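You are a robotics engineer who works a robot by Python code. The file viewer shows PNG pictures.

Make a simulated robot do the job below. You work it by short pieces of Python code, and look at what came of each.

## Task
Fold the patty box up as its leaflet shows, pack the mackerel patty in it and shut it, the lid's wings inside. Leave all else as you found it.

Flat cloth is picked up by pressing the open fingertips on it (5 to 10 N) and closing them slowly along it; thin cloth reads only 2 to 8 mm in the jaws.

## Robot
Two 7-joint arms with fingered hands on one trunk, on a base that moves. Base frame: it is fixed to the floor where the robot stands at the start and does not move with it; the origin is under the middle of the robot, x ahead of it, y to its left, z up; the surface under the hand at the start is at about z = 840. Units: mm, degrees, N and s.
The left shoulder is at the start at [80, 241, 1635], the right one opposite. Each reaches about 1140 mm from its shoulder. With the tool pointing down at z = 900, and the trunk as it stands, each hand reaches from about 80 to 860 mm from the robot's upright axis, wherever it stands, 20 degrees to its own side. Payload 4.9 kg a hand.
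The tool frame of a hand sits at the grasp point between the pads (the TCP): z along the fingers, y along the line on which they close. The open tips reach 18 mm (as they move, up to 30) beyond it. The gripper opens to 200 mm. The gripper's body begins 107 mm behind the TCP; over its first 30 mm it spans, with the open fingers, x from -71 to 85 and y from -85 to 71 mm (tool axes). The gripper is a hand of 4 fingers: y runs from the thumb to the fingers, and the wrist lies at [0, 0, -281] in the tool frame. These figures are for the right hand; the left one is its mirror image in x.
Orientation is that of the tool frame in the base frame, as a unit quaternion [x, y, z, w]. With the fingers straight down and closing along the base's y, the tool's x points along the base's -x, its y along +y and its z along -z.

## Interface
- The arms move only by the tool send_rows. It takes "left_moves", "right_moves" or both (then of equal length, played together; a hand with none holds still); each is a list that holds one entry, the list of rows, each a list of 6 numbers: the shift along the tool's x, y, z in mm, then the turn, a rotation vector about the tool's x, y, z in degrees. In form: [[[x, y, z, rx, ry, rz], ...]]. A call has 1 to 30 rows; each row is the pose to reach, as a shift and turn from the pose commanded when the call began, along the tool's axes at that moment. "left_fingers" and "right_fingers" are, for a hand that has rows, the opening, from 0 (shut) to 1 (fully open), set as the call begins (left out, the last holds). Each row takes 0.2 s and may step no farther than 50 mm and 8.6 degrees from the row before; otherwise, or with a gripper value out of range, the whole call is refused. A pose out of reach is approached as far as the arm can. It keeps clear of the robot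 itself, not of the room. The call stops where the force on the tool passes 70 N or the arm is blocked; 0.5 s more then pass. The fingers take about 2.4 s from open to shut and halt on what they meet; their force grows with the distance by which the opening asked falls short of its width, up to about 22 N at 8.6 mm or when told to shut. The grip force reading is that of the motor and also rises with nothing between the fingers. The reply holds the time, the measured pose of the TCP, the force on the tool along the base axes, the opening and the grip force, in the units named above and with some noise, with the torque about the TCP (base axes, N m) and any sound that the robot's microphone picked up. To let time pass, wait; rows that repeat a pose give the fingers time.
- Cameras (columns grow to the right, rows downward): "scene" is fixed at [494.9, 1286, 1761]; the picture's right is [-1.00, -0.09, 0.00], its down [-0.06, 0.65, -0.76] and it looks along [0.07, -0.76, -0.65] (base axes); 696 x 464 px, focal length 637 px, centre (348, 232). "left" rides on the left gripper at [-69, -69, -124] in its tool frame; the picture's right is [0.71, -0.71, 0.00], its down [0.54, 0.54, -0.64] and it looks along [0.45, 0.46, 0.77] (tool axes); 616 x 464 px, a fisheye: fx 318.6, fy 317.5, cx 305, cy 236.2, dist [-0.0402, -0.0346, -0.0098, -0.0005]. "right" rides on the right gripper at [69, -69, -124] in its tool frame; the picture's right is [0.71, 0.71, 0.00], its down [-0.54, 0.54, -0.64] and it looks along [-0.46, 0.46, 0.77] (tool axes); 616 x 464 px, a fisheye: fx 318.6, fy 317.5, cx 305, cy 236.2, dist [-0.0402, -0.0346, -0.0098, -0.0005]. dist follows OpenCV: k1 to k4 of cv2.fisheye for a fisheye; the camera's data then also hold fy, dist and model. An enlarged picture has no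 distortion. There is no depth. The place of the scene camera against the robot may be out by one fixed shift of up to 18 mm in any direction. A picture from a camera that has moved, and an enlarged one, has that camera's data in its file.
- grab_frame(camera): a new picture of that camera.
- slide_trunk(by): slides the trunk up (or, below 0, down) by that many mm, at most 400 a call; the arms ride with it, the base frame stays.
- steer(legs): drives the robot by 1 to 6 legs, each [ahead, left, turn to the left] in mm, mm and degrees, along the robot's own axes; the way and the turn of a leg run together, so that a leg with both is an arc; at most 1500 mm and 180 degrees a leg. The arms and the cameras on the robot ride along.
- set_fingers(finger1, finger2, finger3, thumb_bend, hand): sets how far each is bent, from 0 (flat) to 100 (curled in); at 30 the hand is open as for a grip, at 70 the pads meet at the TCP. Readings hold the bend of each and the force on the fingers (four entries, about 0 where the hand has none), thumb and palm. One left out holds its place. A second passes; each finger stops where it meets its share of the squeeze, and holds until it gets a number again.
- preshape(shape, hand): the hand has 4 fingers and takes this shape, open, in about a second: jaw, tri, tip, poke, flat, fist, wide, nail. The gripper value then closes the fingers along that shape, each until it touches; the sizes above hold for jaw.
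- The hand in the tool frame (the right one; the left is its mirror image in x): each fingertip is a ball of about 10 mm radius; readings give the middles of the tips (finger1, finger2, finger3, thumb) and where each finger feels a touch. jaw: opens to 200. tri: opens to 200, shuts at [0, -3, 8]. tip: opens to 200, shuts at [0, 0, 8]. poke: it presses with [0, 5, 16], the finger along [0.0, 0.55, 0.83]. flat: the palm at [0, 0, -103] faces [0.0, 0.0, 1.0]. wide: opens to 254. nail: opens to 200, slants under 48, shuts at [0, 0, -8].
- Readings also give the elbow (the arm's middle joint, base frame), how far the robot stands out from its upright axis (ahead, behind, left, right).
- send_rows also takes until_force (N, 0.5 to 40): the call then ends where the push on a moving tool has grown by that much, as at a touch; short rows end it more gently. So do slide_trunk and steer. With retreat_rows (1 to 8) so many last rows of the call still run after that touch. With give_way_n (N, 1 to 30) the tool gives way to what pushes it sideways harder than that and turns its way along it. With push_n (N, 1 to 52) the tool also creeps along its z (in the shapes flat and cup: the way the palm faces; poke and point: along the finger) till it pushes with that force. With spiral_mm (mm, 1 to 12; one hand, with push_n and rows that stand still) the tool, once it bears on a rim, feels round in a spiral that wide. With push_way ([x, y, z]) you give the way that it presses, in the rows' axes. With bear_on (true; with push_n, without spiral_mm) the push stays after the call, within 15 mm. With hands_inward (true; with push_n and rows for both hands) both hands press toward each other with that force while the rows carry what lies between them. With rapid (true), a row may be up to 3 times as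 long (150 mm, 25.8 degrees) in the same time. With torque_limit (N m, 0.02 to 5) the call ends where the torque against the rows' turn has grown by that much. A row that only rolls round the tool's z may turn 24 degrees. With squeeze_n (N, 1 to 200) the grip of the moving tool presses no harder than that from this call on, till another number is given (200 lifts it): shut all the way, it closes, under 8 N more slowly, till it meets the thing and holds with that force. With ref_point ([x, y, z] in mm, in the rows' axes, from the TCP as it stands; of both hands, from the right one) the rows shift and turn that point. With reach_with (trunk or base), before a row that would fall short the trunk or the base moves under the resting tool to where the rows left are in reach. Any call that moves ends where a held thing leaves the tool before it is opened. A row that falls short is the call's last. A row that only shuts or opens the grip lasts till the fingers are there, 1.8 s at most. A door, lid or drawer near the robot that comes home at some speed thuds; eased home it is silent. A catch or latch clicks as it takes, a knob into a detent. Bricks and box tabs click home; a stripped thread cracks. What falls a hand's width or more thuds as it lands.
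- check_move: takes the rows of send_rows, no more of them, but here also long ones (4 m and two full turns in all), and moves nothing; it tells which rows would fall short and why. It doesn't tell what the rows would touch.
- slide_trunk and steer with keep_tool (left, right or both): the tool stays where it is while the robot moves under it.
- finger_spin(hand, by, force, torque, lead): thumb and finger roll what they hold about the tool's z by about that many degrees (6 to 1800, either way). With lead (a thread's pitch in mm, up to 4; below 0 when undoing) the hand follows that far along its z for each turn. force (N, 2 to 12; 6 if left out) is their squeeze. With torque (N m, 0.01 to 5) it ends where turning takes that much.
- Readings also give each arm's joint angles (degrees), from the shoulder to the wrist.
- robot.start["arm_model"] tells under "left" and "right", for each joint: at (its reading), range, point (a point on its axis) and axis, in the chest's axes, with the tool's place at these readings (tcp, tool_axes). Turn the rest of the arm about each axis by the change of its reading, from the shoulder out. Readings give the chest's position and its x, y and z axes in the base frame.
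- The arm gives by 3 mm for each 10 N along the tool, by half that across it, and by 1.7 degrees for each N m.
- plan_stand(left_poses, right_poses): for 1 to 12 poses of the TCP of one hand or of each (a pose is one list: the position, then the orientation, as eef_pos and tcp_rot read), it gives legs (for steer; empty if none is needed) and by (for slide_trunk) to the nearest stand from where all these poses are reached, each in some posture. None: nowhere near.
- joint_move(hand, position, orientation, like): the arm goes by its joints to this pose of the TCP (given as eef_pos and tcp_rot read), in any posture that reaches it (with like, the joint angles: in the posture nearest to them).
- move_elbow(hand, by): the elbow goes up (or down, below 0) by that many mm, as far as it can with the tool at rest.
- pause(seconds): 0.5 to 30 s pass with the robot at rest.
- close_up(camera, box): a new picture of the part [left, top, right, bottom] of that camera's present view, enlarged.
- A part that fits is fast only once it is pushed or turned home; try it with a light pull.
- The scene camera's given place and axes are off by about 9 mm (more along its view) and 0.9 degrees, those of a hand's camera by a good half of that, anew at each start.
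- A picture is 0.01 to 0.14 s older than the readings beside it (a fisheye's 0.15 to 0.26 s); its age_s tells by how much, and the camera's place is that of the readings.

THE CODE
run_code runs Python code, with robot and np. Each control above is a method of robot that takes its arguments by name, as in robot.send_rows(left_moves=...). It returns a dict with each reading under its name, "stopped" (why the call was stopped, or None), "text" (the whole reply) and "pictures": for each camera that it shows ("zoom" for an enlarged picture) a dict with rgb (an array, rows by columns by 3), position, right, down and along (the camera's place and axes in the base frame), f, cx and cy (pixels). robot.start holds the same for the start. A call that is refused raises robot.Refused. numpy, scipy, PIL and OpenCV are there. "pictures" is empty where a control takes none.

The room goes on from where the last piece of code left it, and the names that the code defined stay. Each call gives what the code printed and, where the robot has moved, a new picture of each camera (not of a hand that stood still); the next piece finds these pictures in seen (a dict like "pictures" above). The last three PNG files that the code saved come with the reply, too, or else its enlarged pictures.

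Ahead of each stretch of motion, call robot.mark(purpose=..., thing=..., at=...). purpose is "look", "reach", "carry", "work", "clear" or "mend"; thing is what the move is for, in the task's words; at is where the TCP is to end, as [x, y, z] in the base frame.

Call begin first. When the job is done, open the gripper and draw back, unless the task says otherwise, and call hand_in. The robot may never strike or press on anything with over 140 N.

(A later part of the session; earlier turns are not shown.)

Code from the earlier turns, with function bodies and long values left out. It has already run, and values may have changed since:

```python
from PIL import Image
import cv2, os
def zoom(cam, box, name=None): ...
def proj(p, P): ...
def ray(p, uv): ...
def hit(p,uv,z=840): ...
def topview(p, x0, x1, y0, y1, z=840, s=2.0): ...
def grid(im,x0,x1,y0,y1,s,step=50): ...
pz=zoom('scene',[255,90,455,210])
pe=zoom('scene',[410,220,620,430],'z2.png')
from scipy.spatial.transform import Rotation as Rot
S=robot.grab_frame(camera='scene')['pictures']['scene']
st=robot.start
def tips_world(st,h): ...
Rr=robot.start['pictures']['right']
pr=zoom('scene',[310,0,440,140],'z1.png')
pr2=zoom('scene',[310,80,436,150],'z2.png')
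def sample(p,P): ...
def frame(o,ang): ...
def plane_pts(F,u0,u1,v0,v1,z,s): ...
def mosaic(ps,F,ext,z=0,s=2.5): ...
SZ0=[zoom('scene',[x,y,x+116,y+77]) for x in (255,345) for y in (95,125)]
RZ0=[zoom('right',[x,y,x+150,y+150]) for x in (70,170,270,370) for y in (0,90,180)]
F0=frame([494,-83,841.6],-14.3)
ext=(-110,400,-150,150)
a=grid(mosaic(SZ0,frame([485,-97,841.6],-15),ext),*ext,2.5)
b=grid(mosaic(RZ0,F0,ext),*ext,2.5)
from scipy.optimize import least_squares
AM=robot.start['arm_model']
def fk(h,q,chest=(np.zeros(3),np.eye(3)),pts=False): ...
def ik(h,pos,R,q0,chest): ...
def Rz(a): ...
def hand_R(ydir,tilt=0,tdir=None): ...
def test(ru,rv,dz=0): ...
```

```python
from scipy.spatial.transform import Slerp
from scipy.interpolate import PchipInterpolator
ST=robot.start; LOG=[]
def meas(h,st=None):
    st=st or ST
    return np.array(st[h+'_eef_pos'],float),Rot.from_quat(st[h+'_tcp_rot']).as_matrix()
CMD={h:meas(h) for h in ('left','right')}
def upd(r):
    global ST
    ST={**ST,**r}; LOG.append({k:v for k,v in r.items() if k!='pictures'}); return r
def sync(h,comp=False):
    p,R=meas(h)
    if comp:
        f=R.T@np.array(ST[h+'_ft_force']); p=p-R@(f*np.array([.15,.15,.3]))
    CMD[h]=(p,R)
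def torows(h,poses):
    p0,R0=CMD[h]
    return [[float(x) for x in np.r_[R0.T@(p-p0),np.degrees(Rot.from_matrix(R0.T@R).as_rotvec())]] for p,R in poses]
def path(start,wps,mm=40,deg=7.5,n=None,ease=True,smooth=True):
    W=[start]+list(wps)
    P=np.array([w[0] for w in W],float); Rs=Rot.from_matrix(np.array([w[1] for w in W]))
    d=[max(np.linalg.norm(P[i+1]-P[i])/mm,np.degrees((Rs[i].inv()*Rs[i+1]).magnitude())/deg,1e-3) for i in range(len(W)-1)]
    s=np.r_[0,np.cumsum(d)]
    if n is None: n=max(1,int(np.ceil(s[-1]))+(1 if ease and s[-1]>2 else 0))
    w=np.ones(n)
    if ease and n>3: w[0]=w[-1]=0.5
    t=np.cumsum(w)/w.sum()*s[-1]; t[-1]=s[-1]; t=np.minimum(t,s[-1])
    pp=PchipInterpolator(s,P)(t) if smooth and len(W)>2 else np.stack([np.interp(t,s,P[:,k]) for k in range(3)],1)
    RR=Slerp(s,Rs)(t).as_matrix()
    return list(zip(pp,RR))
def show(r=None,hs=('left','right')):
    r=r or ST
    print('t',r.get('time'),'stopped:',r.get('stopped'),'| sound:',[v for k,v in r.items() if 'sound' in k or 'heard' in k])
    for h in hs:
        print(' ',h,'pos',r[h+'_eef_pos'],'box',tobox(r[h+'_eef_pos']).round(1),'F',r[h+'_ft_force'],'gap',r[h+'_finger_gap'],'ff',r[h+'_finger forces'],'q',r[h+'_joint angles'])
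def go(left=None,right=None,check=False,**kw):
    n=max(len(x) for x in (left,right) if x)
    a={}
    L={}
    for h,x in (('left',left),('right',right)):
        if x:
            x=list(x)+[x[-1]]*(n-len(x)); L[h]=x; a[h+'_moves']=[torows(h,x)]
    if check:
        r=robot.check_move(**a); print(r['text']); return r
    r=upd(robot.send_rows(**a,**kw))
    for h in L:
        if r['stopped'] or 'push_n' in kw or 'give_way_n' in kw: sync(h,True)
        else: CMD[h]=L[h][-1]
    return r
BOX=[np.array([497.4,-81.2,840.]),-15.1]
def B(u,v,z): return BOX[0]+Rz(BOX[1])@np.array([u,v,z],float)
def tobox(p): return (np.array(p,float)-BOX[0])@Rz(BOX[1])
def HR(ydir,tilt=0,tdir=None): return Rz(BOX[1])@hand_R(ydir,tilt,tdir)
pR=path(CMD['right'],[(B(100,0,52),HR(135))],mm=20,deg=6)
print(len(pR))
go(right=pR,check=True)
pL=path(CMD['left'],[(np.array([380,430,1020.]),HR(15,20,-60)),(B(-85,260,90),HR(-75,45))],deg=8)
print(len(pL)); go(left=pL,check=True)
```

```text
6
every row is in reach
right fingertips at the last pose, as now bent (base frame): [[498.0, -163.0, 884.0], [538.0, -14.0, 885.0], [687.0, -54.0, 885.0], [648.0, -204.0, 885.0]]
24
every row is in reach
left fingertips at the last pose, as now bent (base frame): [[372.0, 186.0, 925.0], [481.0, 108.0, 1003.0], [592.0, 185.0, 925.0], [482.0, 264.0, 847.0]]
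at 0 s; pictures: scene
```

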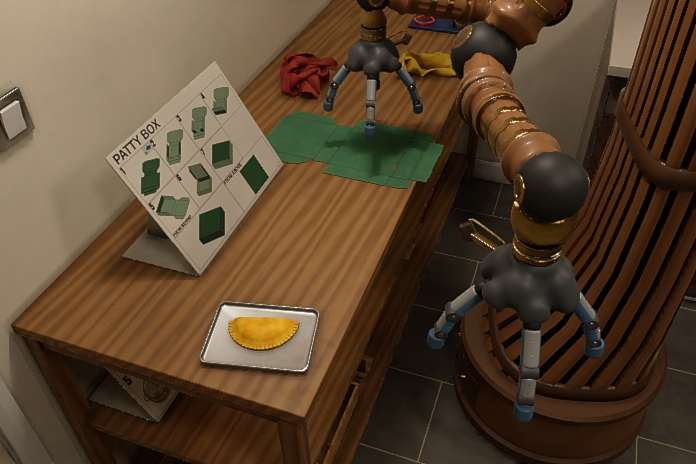

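```python
robot.mark(purpose='reach',thing='patty box base',at=B(100,0,52).tolist())
r=go(right=path(CMD['right'],[(B(100,0,52),HR(135))],n=8),right_fingers=0.5)
print(r['text'])
```

```text
time: 2.5
left_eef_pos: [324.9, 686.2, 1042.3]
left_tcp_rot: [-0.001, 1.0, -0.001, -0.001]
left_ft_force: [0.7, -0.6, -0.3]
left_moment: [0.0, -0.01, 0.01]
left_finger_gap: 200.1
left_gripper_force: 0.0
left_shape: jaw
left_bend: [30.0, 30.0, 30.0, 30.0]
left_finger forces: [0.0, 0.0, 0.0, 0.0, 0.1, 0.0]
left_fingertips: [[-110.0, -0.2, 7.5], [-0.1, 109.6, 7.9], [110.1, -0.4, 8.2], [0.6, -109.8, 8.8]]
left_joint angles: [-1.5, 39.9, 92.9, 104.4, -40.4, -99.2, -9.9]
left_elbow: [367.2, 273.8, 1292.7]
right_eef_pos: [593.5, -109.2, 892.1]
right_tcp_rot: [-0.257, 0.966, -0.002, 0.0]
right_ft_force: [-0.1, 0.2, 0.0]
right_moment: [0.0, 0.05, 0.01]
right_finger_gap: 98.2
right_gripper_force: 0.0
right_shape: jaw
right_bend: [50.0, 50.0, 50.0, 50.0]
right_finger forces: [0.1, 0.1, 0.0, 0.1, 0.0, 0.0]
right_fingertips: [[59.5, -0.4, 7.9], [-0.4, 58.8, 8.1], [-58.9, -0.1, 7.9], [0.1, -59.6, 8.2]]
right_joint angles: [-21.4, 9.3, 8.2, 83.0, -1.4, -92.1, -106.6]
right_elbow: [187.5, -205.1, 1200.8]
right joints allow a turn about the tool's z of: [280.0, -60.0]
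trunk travel left (down, up): [-652.0, 188.0]
robot x, y, heading: [-1.7, 2.0, 0.2]
stands out: [688.0, 300.0, 808.0, 340.0]
chest position: [5.2, 1.8, 1635.5]
chest axes: [[1.0, 0.0, -0.0034], [0.0, 1.0, -0.0014], [0.0034, 0.0014, 1.0]]
at 3 s; pictures: scene, right
```

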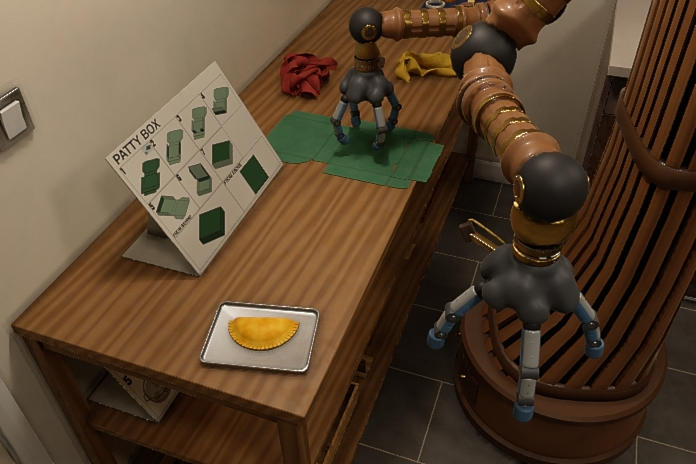

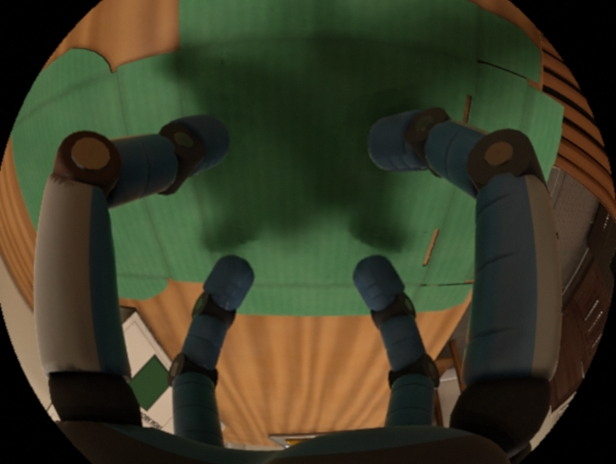

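```python
ST1=dict(ST); R1=robot.grab_frame(camera='right')['pictures']['right']
RZ1=[zoom('right',[x,y,x+150,y+150]) for x in (10,110,210,310,420) for y in (0,100,200)]
F1=frame([497.4,-81.2,841.6],-15.1)
ext=(-110,400,-150,150)
a=grid(mosaic(RZ0,F1,ext),*ext,2.5)
b=grid(mosaic(RZ1,F1,ext),*ext,2.5)
Image.fromarray(np.clip(np.hstack([a,b])*1.4,0,255).astype(np.uint8)).save('top.png')
ps1=zoom('scene',[305,60,435,160],'z1.png'); print(proj(ps1,tips_world(ST,'right')).round(1))
```

```text
[[401.2 332.6]
 [351.1 411. ]
 [207.5 380.7]
 [260.3 305.3]]
at 3 s; pictures: top.png, z1.png
```

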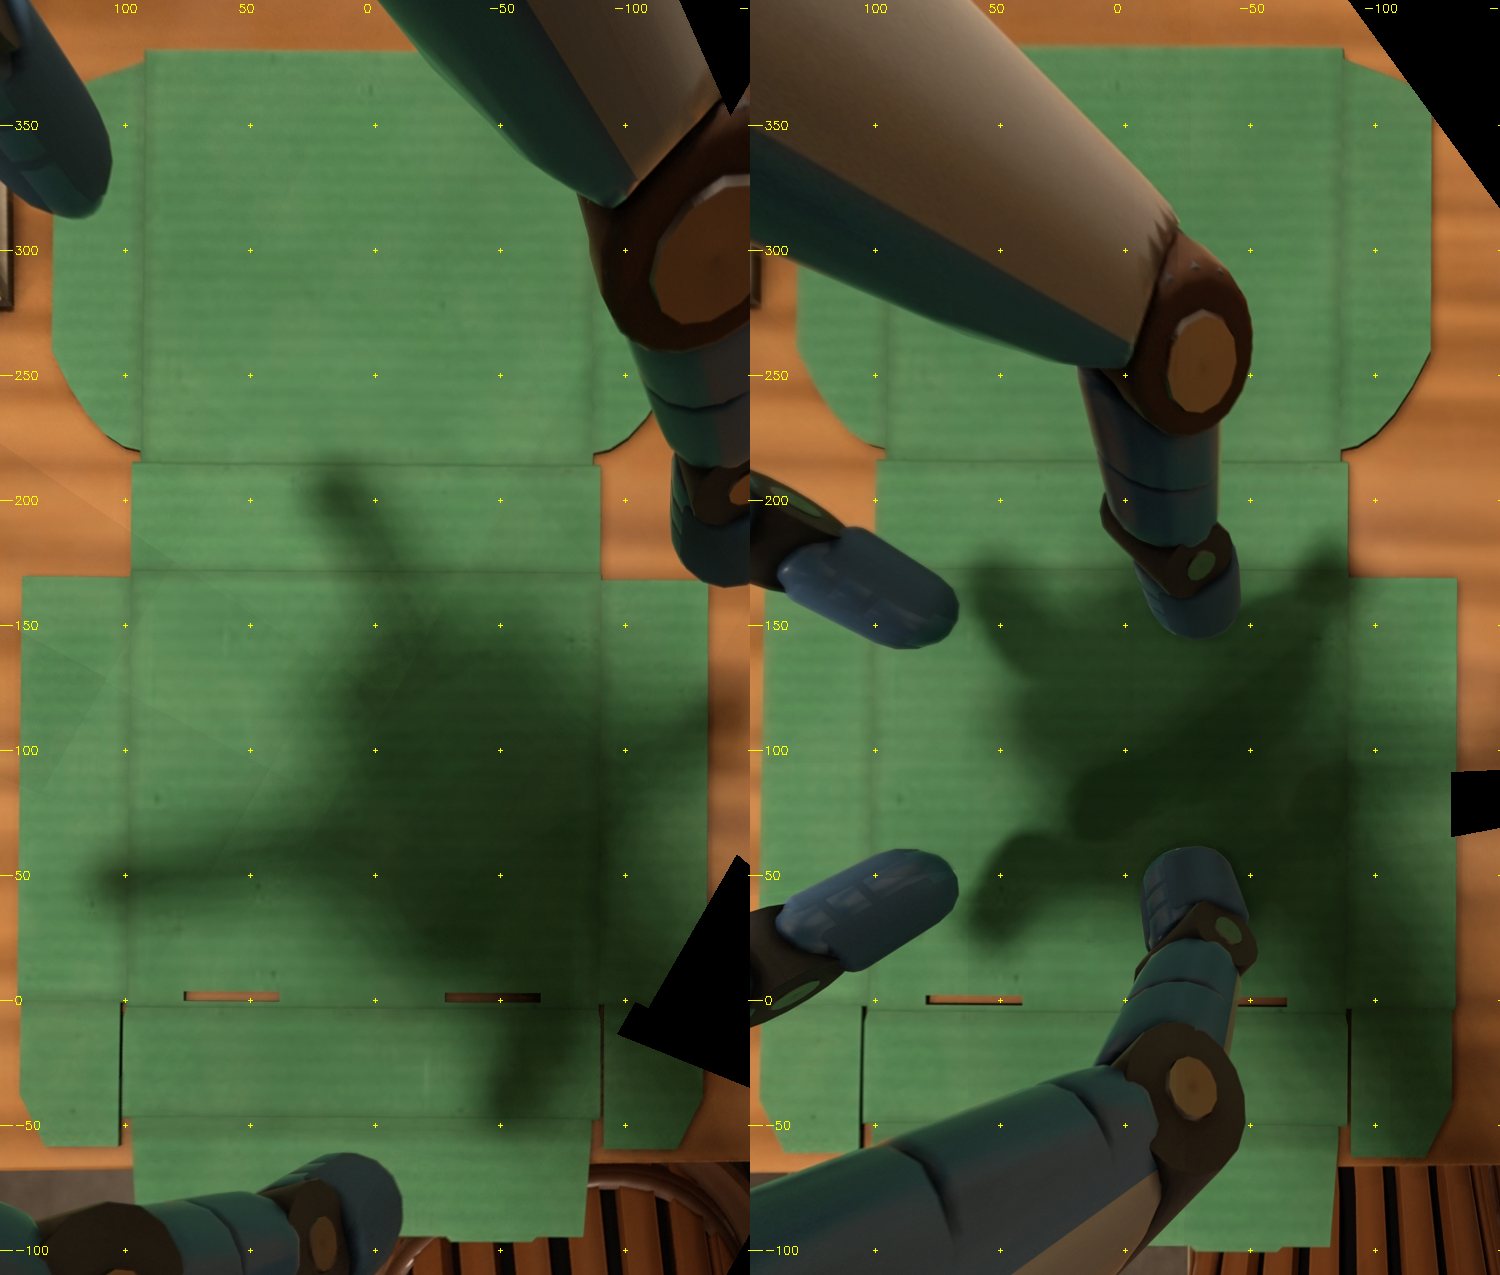

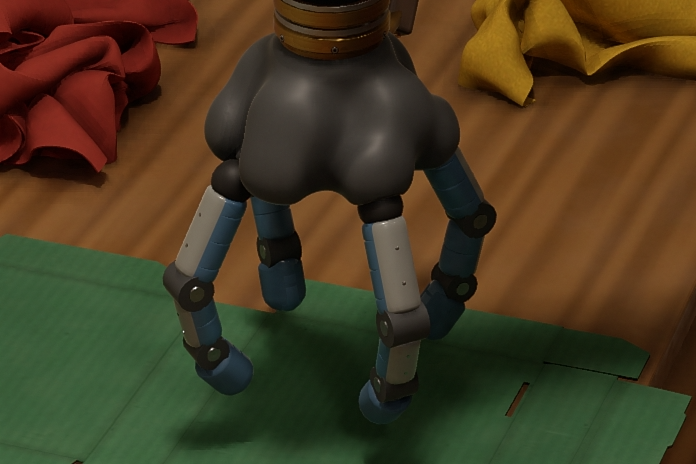

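```python
robot.mark(purpose='reach',thing='patty box base',at=B(100,0,20).tolist())
r=go(right=path(CMD['right'],[(B(100,0,34),HR(135)),(B(100,0,14),HR(135))],n=8,ease=False),until_force=4)
print(r['text']); print(tips_world(ST,'right'))
```

```text
time: 4.7
left_eef_pos: [326.5, 687.4, 1043.2]
left_tcp_rot: [-0.001, 1.0, -0.001, -0.001]
left_ft_force: [-1.0, -0.4, 0.5]
left_moment: [0.02, 0.0, -0.01]
left_finger_gap: 200.1
left_gripper_force: 0.1
left_shape: jaw
left_bend: [30.0, 30.0, 30.0, 30.0]
left_finger forces: [0.0, 0.1, 0.0, 0.1, 0.0, 0.0]
left_fingertips: [[-110.0, -0.2, 7.5], [-0.1, 109.6, 7.9], [110.1, -0.4, 8.2], [0.6, -109.8, 8.8]]
left_joint angles: [-1.6, 39.9, 92.8, 104.4, -40.4, -99.2, -9.9]
left_elbow: [369.0, 275.0, 1287.9]
right_eef_pos: [593.3, -108.0, 861.6]
right_tcp_rot: [-0.257, 0.966, -0.001, -0.001]
right_ft_force: [0.2, 0.3, 0.6]
right_moment: [0.01, -0.01, -0.01]
right_finger_gap: 99.1
right_gripper_force: 0.0
right_shape: jaw
right_bend: [50.0, 50.0, 50.0, 50.0]
right_finger forces: [0.1, 0.2, 0.0, 0.0, 0.1, 0.1]
right_fingertips: [[59.8, 0.1, 8.1], [0.0, 59.5, 8.3], [-60.6, -0.4, 8.0], [0.1, -59.6, 8.2]]
right_joint angles: [-21.0, 9.6, 7.9, 78.4, -1.3, -87.8, -106.7]
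right_elbow: [194.3, -204.9, 1199.3]
right joints allow a turn about the tool's z of: [280.0, -70.0]
trunk travel left (down, up): [-652.0, 188.0]
robot x, y, heading: [-1.7, 2.0, 0.2]
stands out: [688.0, 300.0, 808.0, 340.0]
chest position: [6.0, 2.1, 1635.1]
chest axes: [[1.0, 0.0, -0.0036], [0.0, 1.0, -0.0014], [0.0036, 0.0014, 1.0]]
stopped in row 8 (right hand): the force on the tool changed by as much as was asked; the commanded pose now lies on the row's line, as far along as the tool got
[[ 541.34466242 -137.64862886  853.6462774 ]
 [ 563.72147783  -56.3865058   853.21559527]
 [ 646.07580181  -78.2535887   853.45225444]
 [ 622.81801909 -159.79035635  853.48485749]]
at 5 s; pictures: scene, right
```

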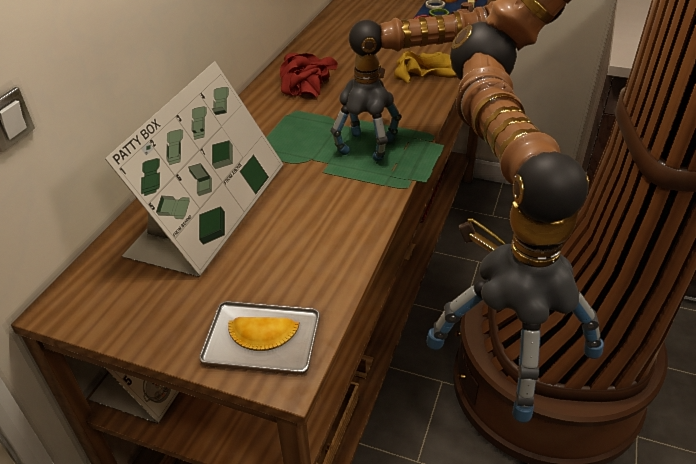

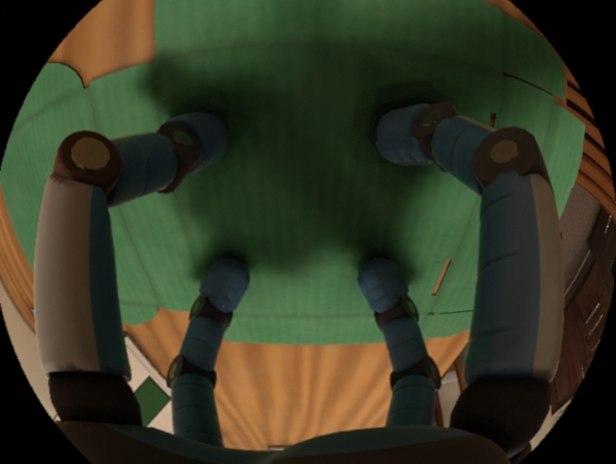

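```python
ST2=dict(ST)
def m2w(F,c,r,ext=(-110,400,-150,150),s=2.5): return F[0]+F[1]@np.array([ext[3]-c/s,ext[1]-r/s,0])
v0=dict(A=(23,576),B=(131,577),C=(133,463),D=(600,466),E=(602,580),F=(708,581),G=(146,50),H=(184,991),I=(279,992),J=(540,993),K=(120,1146),L=(44,1145),M=(603,1147),N=(679,1147),O=(584,1237),WL=(52,349))
v1=dict(C=(877,461),D=(1348,463),E=(1349,577),F=(1457,578),GR=(1343,49),H=(926,995),I=(1022,996),J=(1287,998),K=(861,1153),L=(785,1152),M=(1350,1157),N=(1426,1157),O=(1330,1246),WL=(797,348),WR=(1431,350))
vs=dict(A=(25,590),B=(129,589),C=(129,479),D=(592,482),E=(594,592),F=(701,593),GR=(579,83),H=(191,988),I=(284,989),J=(542,991),K=(130,1136),L=(56,1135),M=(607,1140),N=(677,1141),O=(589,1224),WL=(48,373),WR=(671,376))
Fs=frame([485,-97,841.6],-15)
R0=robot.start['pictures']['right']
def camdir(p,P):
    d=P-p['position']; d=np.array([d@p['right'],d@p['down'],d@p['along']]); return d/np.linalg.norm(d)
def corr(p,c):
    """c: 3 shift (camera axes, mm) + 3 rot (deg)"""
    A=np.stack([p['right'],p['down'],p['along']],1); A2=A@Rot.from_rotvec(np.radians(c[3:6])).as_matrix()
    q=dict(p); q['position']=p['position']+A@c[:3]; q['right'],q['down'],q['along']=A2.T; return q
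obs=[('r',RZ0[0],k,m2w(F1,*v)) for k,v in v0.items()]
OBS=[]
for k,v in v0.items(): OBS.append(('right',R0,k,camdir(R0,m2w(F1,*v))))
for k,v in v1.items(): OBS.append(('right',R1,k,camdir(R1,m2w(F1,v[0]-750,v[1]))))
for k,v in vs.items(): OBS.append(('scene',S,k,camdir(S,m2w(Fs,*v))))
# fingertip centres seen by the scene camera
TIP=[]
def addtip(p,uv,P): 
    D=ray(p,uv); TIP.append((camdir(S,S['position']+D*1000),np.array(P)))
tw=tips_world(robot.start,'right'); 
for uv,P in zip([(597,201),(332,327),(101,187)],tw): addtip(pr2,uv,P)
tw=tips_world(robot.start,'left')
for uv,P in zip([(173,265),(367,424),(523,285)],tw): addtip(pe,uv,P)
tw=tips_world(ST1,'right')
for uv,P in zip([(434,318),(381,402),(232,372),(287,289)],tw): addtip(ps1,uv,P)
names=sorted({o[2] for o in OBS}); X0={k:(m2w(F1,*v0[k]) if k in v0 else m2w(F1,v1[k][0]-750,v1[k][1]))[:2] for k in names}
def res(x):
    cr,cs,z=x[:6],x[6:12],x[12]; Pn={k:np.r_[x[13+2*i:15+2*i],z] for i,k in enumerate(names)}
    r=[]
    for cam,p,k,d in OBS:
        q=corr(p,cr if cam=='right' else cs); dist=np.linalg.norm(Pn[k]-q['position'])
        r+=list((camdir(q,Pn[k])-d)*dist/(0.5 if cam=='right' else 0.7))
    q=corr(S,cs)
    for d,P in TIP: r+=list((camdir(q,P)-d)*np.linalg.norm(P-q['position'])/2.0)
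    r+=list(cr[:3]/3.5)+list(cr[3:]/0.4)+list(cs[:3]/12)+list(cs[3:]/0.7)+[(z-842.5)/1.0]
    return np.array(r)
s=least_squares(res,np.r_[np.zeros(12),842.5,np.concatenate([X0[k] for k in names])])
CAL={'right':s.x[:6],'scene':s.x[6:12],'left':np.zeros(6)}
print(s.x[:13].round(2),np.sqrt(np.mean(s.fun**2)))
Pn={k:np.r_[s.x[13+2*i:15+2*i],s.x[12]] for i,k in enumerate(names)}
for k in names: print(k,tobox(Pn[k]).round(1))
print(s.fun[len(OBS)*3:len(OBS)*3+30].reshape(-1,3).round(1)*2)
```

```text
[-6.6000e-01  6.1600e+00  7.0600e+00  4.1000e-01 -1.3000e-01 -4.0000e-01
 -2.5300e+00  3.0000e+01  7.9100e+00  8.3000e-01 -5.6000e-01 -3.5000e-01
  8.4346e+02] 0.8970929041719881
A [142.8 169.1   3.5]
B [100.9 168.9   3.5]
C [ 99.9 213.2   3.5]
D [-82.2 210.7   3.5]
E [-82.7 166.9   3.5]
F [-124.3  166.2    3.5]
G [ 93.7 371.8   3.5]
GR [-79.8 368.6   3.5]
H [80.9  7.5  3.5]
I [43.6  7.   3.5]
J [-59.    5.8   3.5]
K [106.6 -53.5   3.5]
L [136.4 -53.    3.5]
M [-83.7 -55.3   3.5]
N [-112.9  -55.5    3.5]
O [-76.1 -90.3   3.5]
WL [130.8 256.8   3.5]
WR [-113.7  252.8    3.5]
[[ 4.2  3.2  0.2]
 [ 4.4 -1.4 -0.4]
 [ 8.  -0.4  0.2]
 [ 1.4 -3.2  0.4]
 [-0.4 -2.4  0.8]
 [ 0.6  1.2 -0.4]
 [ 2.4  1.8  0.2]
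 [ 3.6 -2.4 -0.4]
 [ 6.4 -2.6 -0.4]
 [ 5.6  2.8  0.4]]
at 5 s; pictures: none, as the robot has not moved
```

```python
def m2w(F,c,r,ext=(-110,400,-150,150),s=2.5): return F[0]+F[1]@np.array([ext[1]-r/s,ext[3]-c/s,0])
OBS=[]
for k,v in v0.items(): OBS.append(('right',R0,k,camdir(R0,m2w(F1,*v))))
for k,v in v1.items(): OBS.append(('right',R1,k,camdir(R1,m2w(F1,v[0]-750,v[1]))))
for k,v in vs.items(): OBS.append(('scene',S,k,camdir(S,m2w(Fs,*v))))
X0={k:(m2w(F1,*v0[k]) if k in v0 else m2w(F1,v1[k][0]-750,v1[k][1]))[:2] for k in names}
s=least_squares(res,np.r_[np.zeros(12),842.5,np.concatenate([X0[k] for k in names])])
CAL={'right':s.x[:6],'scene':s.x[6:12],'left':np.zeros(6)}
np.set_printoptions(suppress=True,linewidth=160)
print(s.x[:13].round(2),np.sqrt(np.mean(s.fun**2)))
Pn={k:np.r_[s.x[13+2*i:15+2*i],s.x[12]] for i,k in enumerate(names)}
for k in names: print(k,tobox(Pn[k]).round(1))
print(s.fun[len(OBS)*3:len(OBS)*3+30].reshape(-1,3).round(1)*2)
```

```text
[  2.96  -4.28   7.04  -0.24  -0.54   0.02  -3.55   4.02  -6.95  -0.12  -0.49   0.84 841.69] 0.5360048079027789
A [167.  136.    1.7]
B [166.7  94.3   1.7]
C [211.   93.3   1.7]
D [208.5 -88.4   1.7]
E [164.3 -88.7   1.7]
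F [ 163.6 -130.     1.7]
G [373.8  88.2   1.7]
GR [369.3 -87.3   1.7]
H [ 5.8 73.8  1.7]
I [ 5.3 37.1  1.7]
J [  4.1 -64.    1.7]
K [-53.7  98.6   1.7]
L [-53.2 127.8   1.7]
M [-55.6 -87.8   1.7]
N [ -55.8 -116.7    1.7]
O [-89.5 -80.1   1.7]
WL [255.1 124.4   1.7]
WR [ 251.2 -120.6    1.7]
[[-4.   1.6  0.8]
 [-1.6  0.6  0.2]
 [ 0.8  2.2  0.4]
 [ 2.2  1.8 -0.6]
 [-0.6 -0.2  0.2]
 [-2.4  2.   0.6]
 [-4.8  0.2  0.4]
 [-2.2 -2.6 -0.2]
 [ 0.6 -1.4 -0.2]
 [-1.4  2.4  0.4]]
at 5 s; pictures: none, as the robot has not moved
```

```python
BOX=[B(-0.3,4.8,0),-15.8]
p0,Rr0=CMD['right']
d=Rz(BOX[1])@np.array([-102,0,0.])
robot.mark(purpose='work',thing='patty box blank: draw it over the table edge and hold it down',at=(p0+d).tolist())
pz0=p0+np.array([0,0,-2.])
rows=[(pz0,Rr0)]*3+path((pz0,Rr0),[(pz0+d,Rr0)],n=9)+[(pz0+d,Rr0)]
r=go(right=rows,push_n=12,bear_on=True)
print(r['text'])
```

```text
time: 7.5
left_eef_pos: [326.6, 686.1, 1041.7]
left_tcp_rot: [-0.001, 1.0, -0.001, -0.001]
left_ft_force: [-0.6, 0.5, -0.2]
left_moment: [0.02, 0.03, -0.04]
left_finger_gap: 200.1
left_gripper_force: 0.1
left_shape: jaw
left_bend: [30.0, 30.0, 30.0, 30.0]
left_finger forces: [0.1, 0.1, 0.0, 0.0, 0.1, 0.0]
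left_fingertips: [[-110.0, -0.2, 7.5], [-0.1, 109.6, 7.9], [110.1, -0.4, 8.2], [0.6, -109.8, 8.8]]
left_joint angles: [-1.6, 39.9, 92.8, 104.3, -40.5, -99.2, -9.9]
left_elbow: [369.0, 275.0, 1287.9]
right_eef_pos: [496.6, -81.1, 861.5]
right_tcp_rot: [-0.256, 0.967, 0.0, 0.0]
right_ft_force: [4.5, -1.7, 12.9]
right_still pressing with: 12
right_moment: [0.04, 0.22, 0.0]
right_finger_gap: 99.1
right_gripper_force: 0.0
right_shape: jaw
right_bend: [50.0, 50.0, 50.0, 50.0]
right_finger forces: [6.0, 4.1, 2.5, 0.0, 0.1, 0.0]
right_fingertips: [[59.8, 0.1, 8.1], [0.0, 59.5, 8.3], [-59.2, -0.6, 7.2], [0.1, -59.6, 8.2]]
right_touch: [[60.7, -1.6, 18.9], [1.5, 60.7, 18.9], [-59.4, -1.2, 18.3], -]
right_joint angles: [-25.0, -1.4, 4.0, 91.1, 0.2, -89.5, -98.6]
right_elbow: [106.3, -227.7, 1184.1]
right joints allow a turn about the tool's z of: [270.0, -70.0]
trunk travel left (down, up): [-652.0, 188.0]
robot x, y, heading: [-1.7, 2.0, 0.2]
stands out: [591.0, 300.0, 808.0, 343.0]
chest position: [3.3, 2.1, 1635.4]
chest axes: [[1.0, 0.0, -0.0026], [0.0, 1.0, -0.0014], [0.0026, 0.0014, 1.0]]
at 8 s; pictures: scene, right
```

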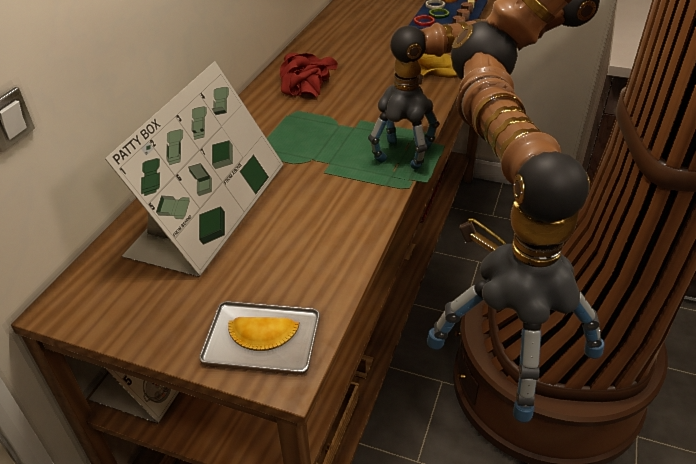

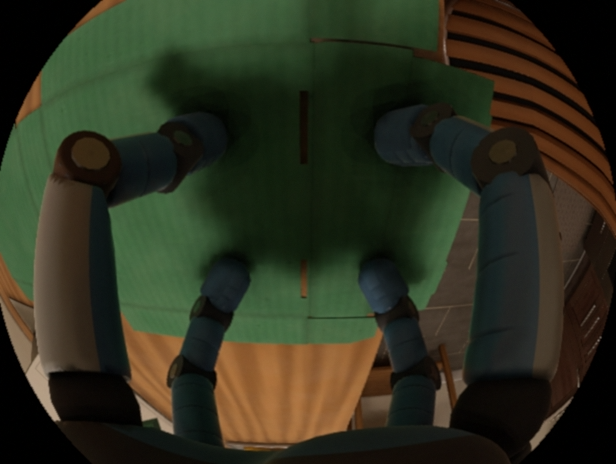

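```python
def cz(cam,box,name=None): return corr(zoom(cam,box,name),CAL[cam])
def gf(cam): return corr(robot.grab_frame(camera=cam)['pictures'][cam],CAL[cam])
def BF(z=1.7): return frame(BOX[0]+[0,0,z],BOX[1])
def outline():
    L=[[(0,91.5),(166,91.5),(166,-91.5),(0,-91.5),(0,91.5)],[(166,91),(210,91),(210,-91),(166,-91)],[(210,87.7),(371.5,87.7),(371.5,-87.7),(210,-87.7)],
       [(0,93),(-43,93),(-43,-93),(0,-93)],[(-43,90),(-89,87),(-89,-87),(-43,-90)]]
    for s in (1,-1):
        L+=[[(165,s*91.5),(165,s*133),(-34,s*133),(-54.5,s*122.5),(-54.5,s*93.2),(0,s*93.2)],[(215,s*88),(225,s*105),(253,s*122.5),(352,s*122.5),(367,s*88)]]
    return L
def drawtop(im,ext,s,L=None,col=(255,0,0)):
    im=im.copy()
    for l in (L or outline()):
        pts=np.array([[(ext[3]-v)*s,(ext[1]-u)*s] for u,v in l])
        cv2.polylines(im,[(pts*16).astype(np.int32)],False,col,1,cv2.LINE_AA,4)
    return im
SZ=[cz('scene',[x,y,x+116,y+77]) for x in (255,345) for y in (95,125)]
ext=(-110,400,-150,150)
a=drawtop(grid(mosaic(SZ,BF(),ext,s=2),*ext,2),ext,2)
b=drawtop(grid(mosaic([gf('right')],BF(),ext,s=2),*ext,2),ext,2)
Image.fromarray(np.clip(np.hstack([a,b])*1.3,0,255).astype(np.uint8)).save('top.png')
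```

```text
at 8 s; pictures: top.png
```

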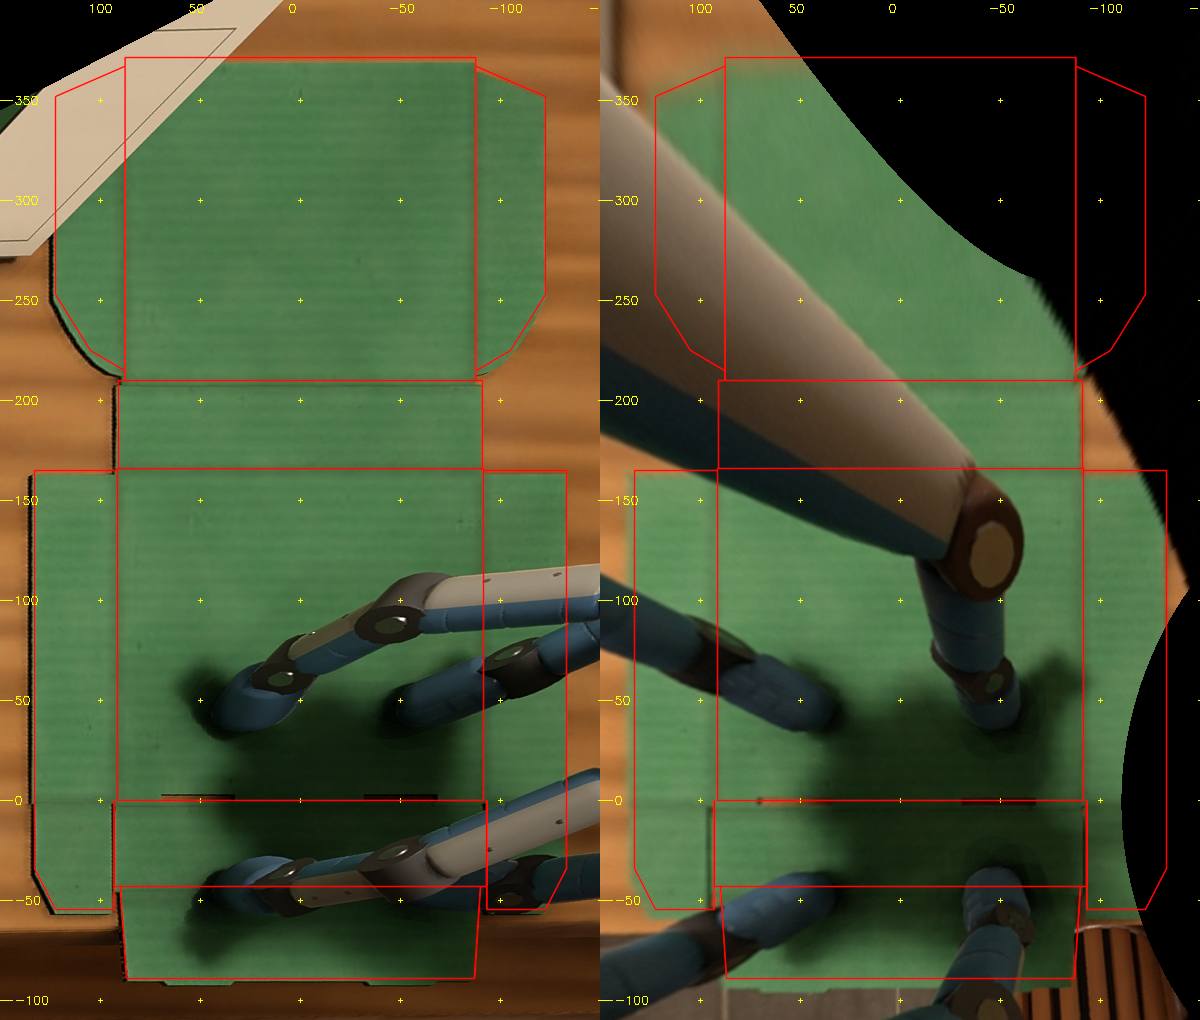

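```python
BOX=[B(-2,0,0),-15.8]
robot.mark(purpose='reach',thing='left side wall of the patty box',at=B(-92,230,50).tolist())
r=upd(robot.preshape(shape='poke',hand='left'))
print(r['text'])
p=cz('scene',[410,220,620,430],'z1.png')
print(proj(p,tips_world(ST,'left')))
```

```text
time: 9.1
left_eef_pos: [326.7, 686.1, 1041.8]
left_tcp_rot: [-0.001, 1.0, -0.001, -0.001]
left_ft_force: [-0.2, -0.6, 0.4]
left_moment: [-0.02, -0.04, -0.04]
left_finger_gap: 0.0
left_gripper_force: 0.0
left_shape: poke
left_bend: [75.0, 75.0, 76.0, 82.0]
left_finger forces: [0.0, 0.1, 0.1, 0.0, 0.1, 0.0]
left_fingertips: [[-32.5, 0.0, -36.1], [0.5, 32.9, -37.0], [31.9, -0.1, -36.9], [-0.3, 3.8, 5.8]]
left_joint angles: [-1.6, 40.0, 92.8, 104.3, -40.5, -99.2, -9.8]
left_elbow: [366.6, 271.1, 1292.7]
right_eef_pos: [496.2, -79.8, 861.1]
right_tcp_rot: [-0.257, 0.966, 0.0, -0.003]
right_ft_force: [3.0, -0.3, 13.0]
right_still pressing with: 12
right_moment: [0.06, 0.33, -0.05]
right_finger_gap: 99.0
right_gripper_force: 0.0
right_shape: jaw
right_bend: [50.0, 50.0, 50.0, 50.0]
right_finger forces: [7.3, 3.5, 2.7, 0.0, 0.0, 0.0]
right_fingertips: [[60.6, -0.1, 9.0], [0.0, 59.5, 8.3], [-59.2, -0.6, 7.2], [0.1, -59.6, 8.2]]
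right_touch: [[59.6, -0.8, 20.2], [-0.2, 60.2, 20.4], [-59.7, -0.6, 19.0], -]
right_joint angles: [-25.0, -1.3, 4.0, 91.0, 0.2, -89.8, -98.7]
right_elbow: [111.4, -229.6, 1188.3]
trunk travel left (down, up): [-652.0, 188.0]
robot x, y, heading: [-1.7, 2.0, 0.2]
stands out: [591.0, 300.0, 794.0, 342.0]
chest position: [3.3, 2.2, 1635.4]
chest axes: [[1.0, 0.0, -0.0025], [0.0, 1.0, -0.0014], [0.0025, 0.0014, 1.0]]
[[301.10007273 231.24377385]
 [360.19759903 273.99821112]
 [404.80394613 235.92483079]
 [343.39633269 281.08121867]]
at 9 s; pictures: scene, left, z1.png
```

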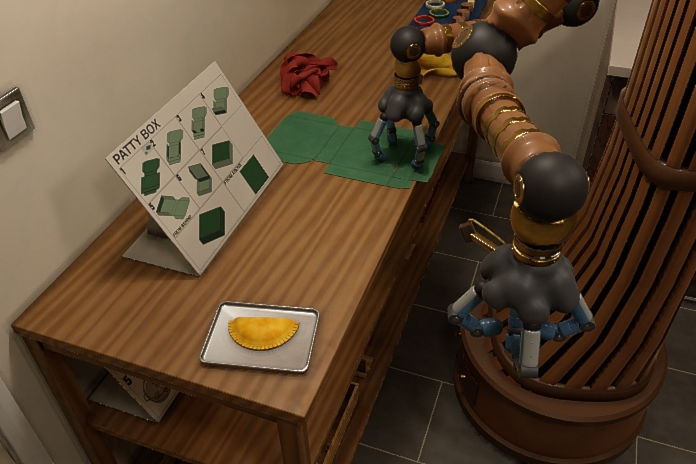

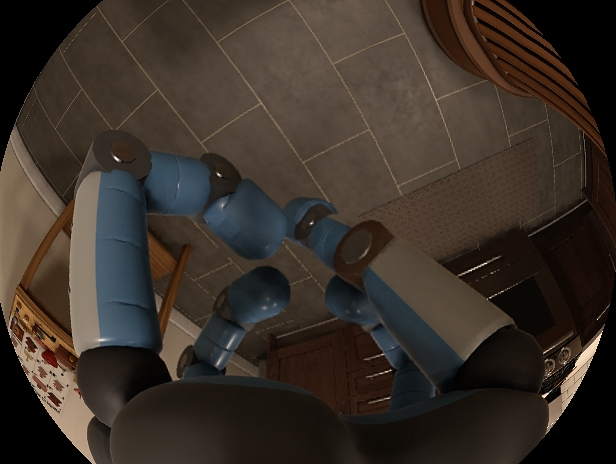

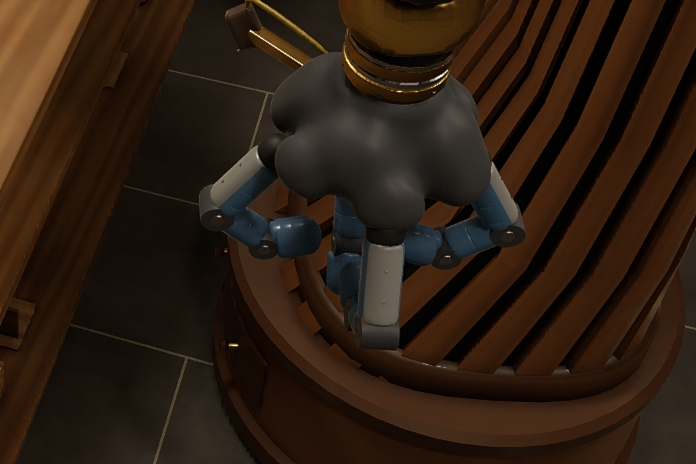

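```python
def hitplane(p,uv,P0,n):
    D=ray(p,uv); t=((P0-p['position'])@n)/(D@n); return p['position']+t*D
pl,Rl=meas('left')
def tl(p,uv,off): return ((hitplane(p,uv,pl+Rl[:,1]*off,Rl[:,1])-pl)@Rl).round(1)
for n,uv,off in [('kn',(272,152),0),('pip',(214,215),12),('dip',(263,248),11),('tip',(303,236),0),('pip3',(511,236),12),('dip3',(447,260),11),('tip3',(424,243),0),('cam',(243,25),-69)]:
    print(n,tl(p,uv,off))
pec=corr(pe,CAL['scene'])
for n,uv,off in [('pip',(207,213),12),('dip',(183,252),11),('tip',(173,265),0),('pip3',(521,235),12),('dip3',(526,275),11),('tip3',(523,285),0)]:
    print(n,tl(pec,uv,off))
q=corr(ps1,CAL['scene']); pr_,Rr_=meas('right',ST1)
for n,uv,off in [('kn',(229,177),0),('pip',(196,294),12),('dip',(214,354),11),('tip',(232,372),0),('pip1',(482,221),12),('dip1',(462,288),11)]:
    print(n,((hitplane(q,uv,pr_+Rr_[:,1]*off,Rr_[:,1])-pr_)@Rr_).round(1))
```

```text
kn [ -58.9   -0.  -106.2]
pip [-89.9  12.  -60.4]
dip [-56.5  11.  -30.8]
tip [-30.8  -0.  -31.7]
pip3 [ 90.6  12.  -55.8]
dip3 [ 57.6  11.  -29.1]
tip3 [ 44.7  -0.  -31.4]
cam [ -76.8  -69.  -147. ]
pip [-94.4  12.  -61.9]
dip [-106.2   11.   -22.6]
tip [-110.5   -0.     3.9]
pip3 [ 96.3  12.  -57.2]
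dip3 [108.2  11.  -19. ]
tip3 [113.7  -0.    4. ]
kn [ -58.9    0.  -110.1]
pip [-84.7  12.  -53.1]
dip [-74.9  11.  -12.7]
tip [-59.7   0.    9.4]
pip1 [ 86.2  12.  -53.5]
dip1 [ 75.8  11.  -13.5]
at 9 s; pictures: none, as the robot has not moved
```

```python
FJ={110:[(58,-112),(95,-57),(107,-18),(110,8)],59:[(58,-112),(85,-54),(75,-14),(59,8)],10:[(58,-112),(55,-48),(30,-12),(10,8)],137:[(58,-112),(104,-66),(128,-33),(137,-9)]}
CURL=[(58,-112),(90,-56),(57,-31),(32,-37)]; POKE=[(58,-112),(40,-50),(12,-16),(-4,6)]
def jawf(r):
    ks=sorted(FJ); A=np.array([FJ[k] for k in ks],float)
    return [tuple(np.interp(r,ks,A[:,j,c]) for c in range(2)) for j in range(4)]
def spheres(h,pose,fing):
    """fing: 4 chains (finger1, finger2, finger3, thumb); returns centres, radii, labels"""
    sx=1 if h=='right' else -1
    dirs=[(sx,0),(0,1),(-sx,0),(0,-1)]; C=[];Rd=[];Lb=[]
    for i,(d,ch) in enumerate(zip(dirs,fing)):
        ch=np.array(ch,float)
        for j in range(3):
            for t in np.linspace(0,1,6,endpoint=False):
                r,z=ch[j]*(1-t)+ch[j+1]*t; C.append((d[0]*r,d[1]*r,z)); Rd.append(12.5 if j<2 else 11.5); Lb.append('f%d.%d'%(i+1,j))
        C.append((d[0]*ch[3][0],d[1]*ch[3][0],ch[3][1])); Rd.append(10.5); Lb.append('f%d.tip'%(i+1))
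        C.append((d[0]*50,d[1]*50,-130)); Rd.append(23); Lb.append('kn')
    for z,r in ((-150,48),(-185,36),(-215,36),(-245,38),(-281,48)): C.append((0,0,z)); Rd.append(r); Lb.append('body')
    for t in np.linspace(0,1,4): C.append((sx*(76-45*t),-(76-45*t),-138-35*t)); Rd.append(20-2*t); Lb.append('cam')
    return np.array(C)@pose[1].T+pose[0],np.array(Rd),np.array(Lb)
def JAW(r): return [jawf(r)]*4
PK=[CURL,CURL,CURL,POKE]
def handgap(a,b):
    D=np.linalg.norm(a[0][:,None]-b[0][None],axis=2)-a[1][:,None]-b[1][None]
    i,j=np.unravel_index(D.argmin(),D.shape); return round(D[i,j],1),a[2][i],b[2][j]
TE=B(-62,0,0); TA=-14.8   # table edge point and heading
def tablegap(a):
    q=(a[0]-TE)@Rz(TA); du=np.maximum(-q[:,0],0); dz=np.maximum(q[:,2],0)
    D=np.where((du==0)&(dz==0),-np.minimum(q[:,0],-q[:,2]),np.hypot(du,dz))-a[1]; i=D.argmin(); return round(D[i],1),a[2][i]
sync('right',True); sync('left')
wR=[(CMD['right'][0]+[0,0,22],CMD['right'][1]),(B(110,0,58),HR(110)),(B(187,0,42),HR(90))]
RLs=HR(-85,38,-60)
wL=[(np.array([380,430,1020.]),HR(15,15,-60)),(B(-95,235,60),RLs)]
pL=path(CMD['left'],wL,deg=8.3); pR=path(CMD['right'],wR,n=14)
pR2=pR+[pR[-1]]*(len(pL)-len(pR))
print(len(pL),min(handgap(spheres('left',a,PK),spheres('right',b,JAW(110))) for a,b in zip(pL,pR2)),min(tablegap(spheres('left',a,PK)) for a in pL))
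r=go(left=pL,right=pR,check=True)
if 'every row is in reach' in r['text']:
    robot.mark(purpose='reach',thing='rear edges of the patty box side walls',at=B(187,0,42).tolist())
    r=go(left=pL,right=pR,right_fingers=1.0); show(r)
```

```text
25 (np.float64(256.8), np.str_('f2.1'), np.str_('f1.1')) (np.float64(53.1), np.str_('f4.tip'))
every row is in reach
left fingertips at the last pose, as now bent (base frame): [[429.0, 201.0, 922.0], [453.0, 171.0, 949.0], [491.0, 194.0, 939.0], [466.0, 169.0, 899.0]]
right fingertips at the last pose, as now bent (base frame): [[617.0, -111.0, 873.0], [691.0, -70.0, 874.0], [732.0, -144.0, 874.0], [659.0, -185.0, 874.0]]
t 15.3 stopped: None | sound: []
  left pos [467.0, 177.3, 901.6] box [-97.3 235.7  61.6] F [0.2, -0.4, 0.0] gap 0.0 ff [0.0, 0.1, 0.0, 0.0, 0.0, 0.0] q [-74.4, 32.9, 128.5, 99.0, 3.6, -102.8, -154.2]
  right pos [674.6, -129.5, 880.9] box [186.   -3.   40.9] F [0.4, -0.8, -1.0] gap 199.4 ff [0.1, 0.0, 0.0, 0.0, 0.0, 0.0] q [-18.4, 20.1, 11.6, 67.2, -3.7, -86.4, -66.5]
at 15 s; pictures: scene, right, left
```

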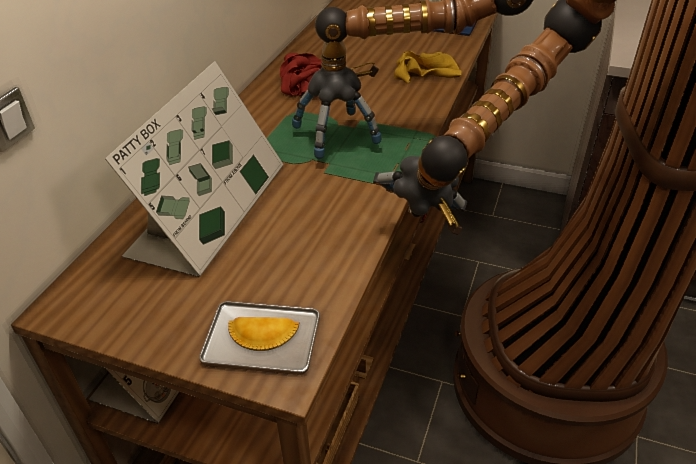

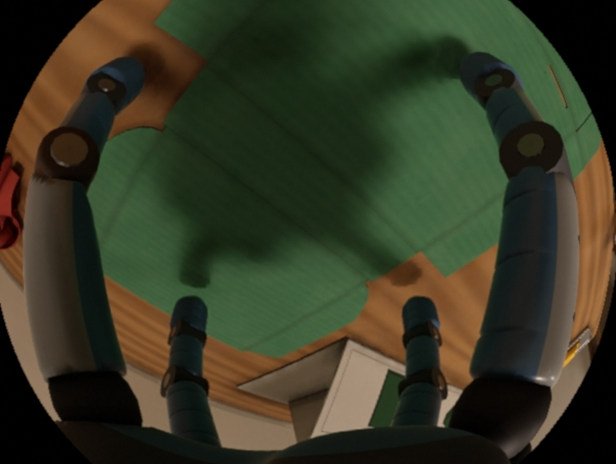

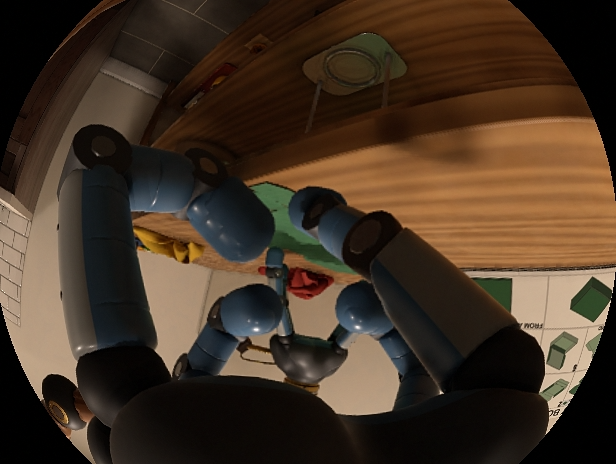

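```python
robot.mark(purpose='reach',thing='rear edges of the patty box side walls',at=B(185,0,19).tolist())
r=upd(robot.preshape(shape='tip',hand='right'))
print(r['right_fingertips'],r['right_bend'],r['left_elbow'],r['right_elbow'])
print([tobox(t).round(1) for t in tips_world(ST,'right')])
```

```text
[[143.3, 0.6, -9.7], [0.2, 110.4, 8.0], [-142.1, -0.6, -9.7], [-1.0, -108.7, 7.5]] [0.0, 30.0, 0.0, 30.0] [170.9, 39.2, 1243.3] [265.6, -185.9, 1226.3]
[array([42.9, -2.9, 50.3]), array([185.7, 107.5,  33.5]), array([328.3,  -3.2,  50.7]), array([ 187.5, -111.6,   32.6])]
at 16 s; pictures: scene
```

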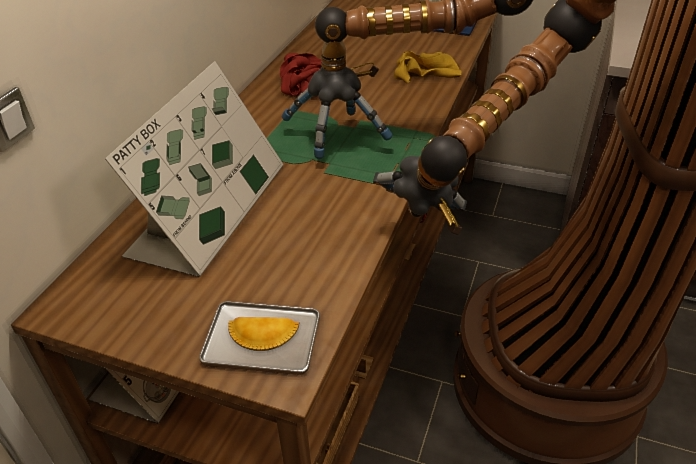

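```python
sync('right')
r=go(right=path(CMD['right'],[(B(184,0,20.5),HR(90))],n=3,ease=False))
robot.mark(purpose='work',thing='patty box blank: push it over the table edge',at=B(71,0,19.5).tolist())
a=(B(184,0,19),HR(90))
rows=[a,a]+[(B(u,0,19),HR(90)) for u in (178,171,164,154,142,129,116,103,91,81,74,71)]
r=go(right=rows,push_n=4); show(r,('right',)); print(r.get('right_touch'))
```

```text
t 20.4 stopped: None | sound: []
  right pos [566.6, -94.0, 856.9] box [72.4  1.7 16.9] F [3.2, -0.6, 5.8] gap 199.2 ff [0.0, 2.9, 0.0, 0.0, 2.4, 0.0] q [-24.3, 6.6, 8.3, 81.3, -1.2, -87.3, -58.0]
[None, [-0.1, 110.3, 15.3], None, [1.0, -110.4, 15.9]]
at 20 s; pictures: scene, right
```

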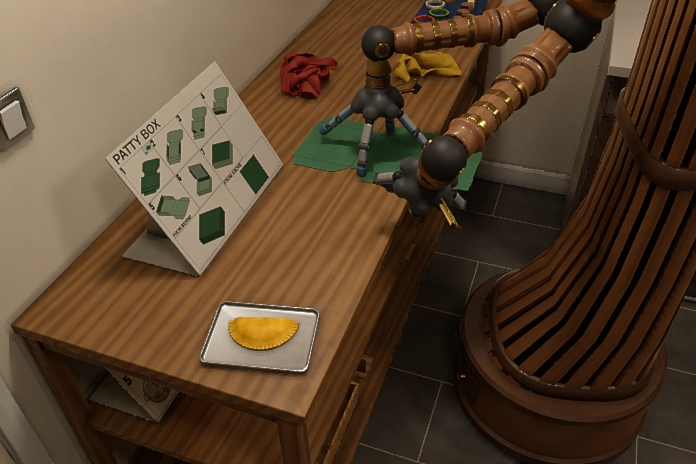

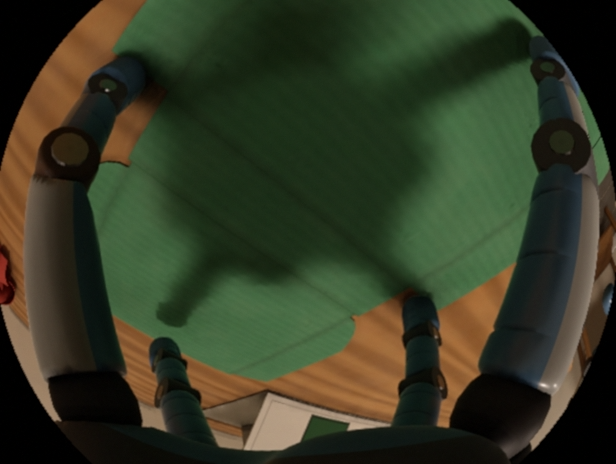

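```python
BOX=[B(-97,0,0),-15.8]
SZ=[cz('scene',[x,y,x+116,y+77]) for x in (280,380) for y in (95,135)]
RZ=[cz('right',[x,y,x+200,y+200]) for x in (30,160,290,410) for y in (0,130,260)]
ext=(-110,400,-150,150)
a=drawtop(grid(mosaic(SZ,BF(2.2),ext,s=2.5),*ext,2.5),ext,2.5)
b=drawtop(grid(mosaic(RZ,BF(2.2),ext,s=2.5),*ext,2.5),ext,2.5)
Image.fromarray(np.clip(np.hstack([a,b])*1.3,0,255).astype(np.uint8)).save('top.png')
```

```text
at 20 s; pictures: top.png
```

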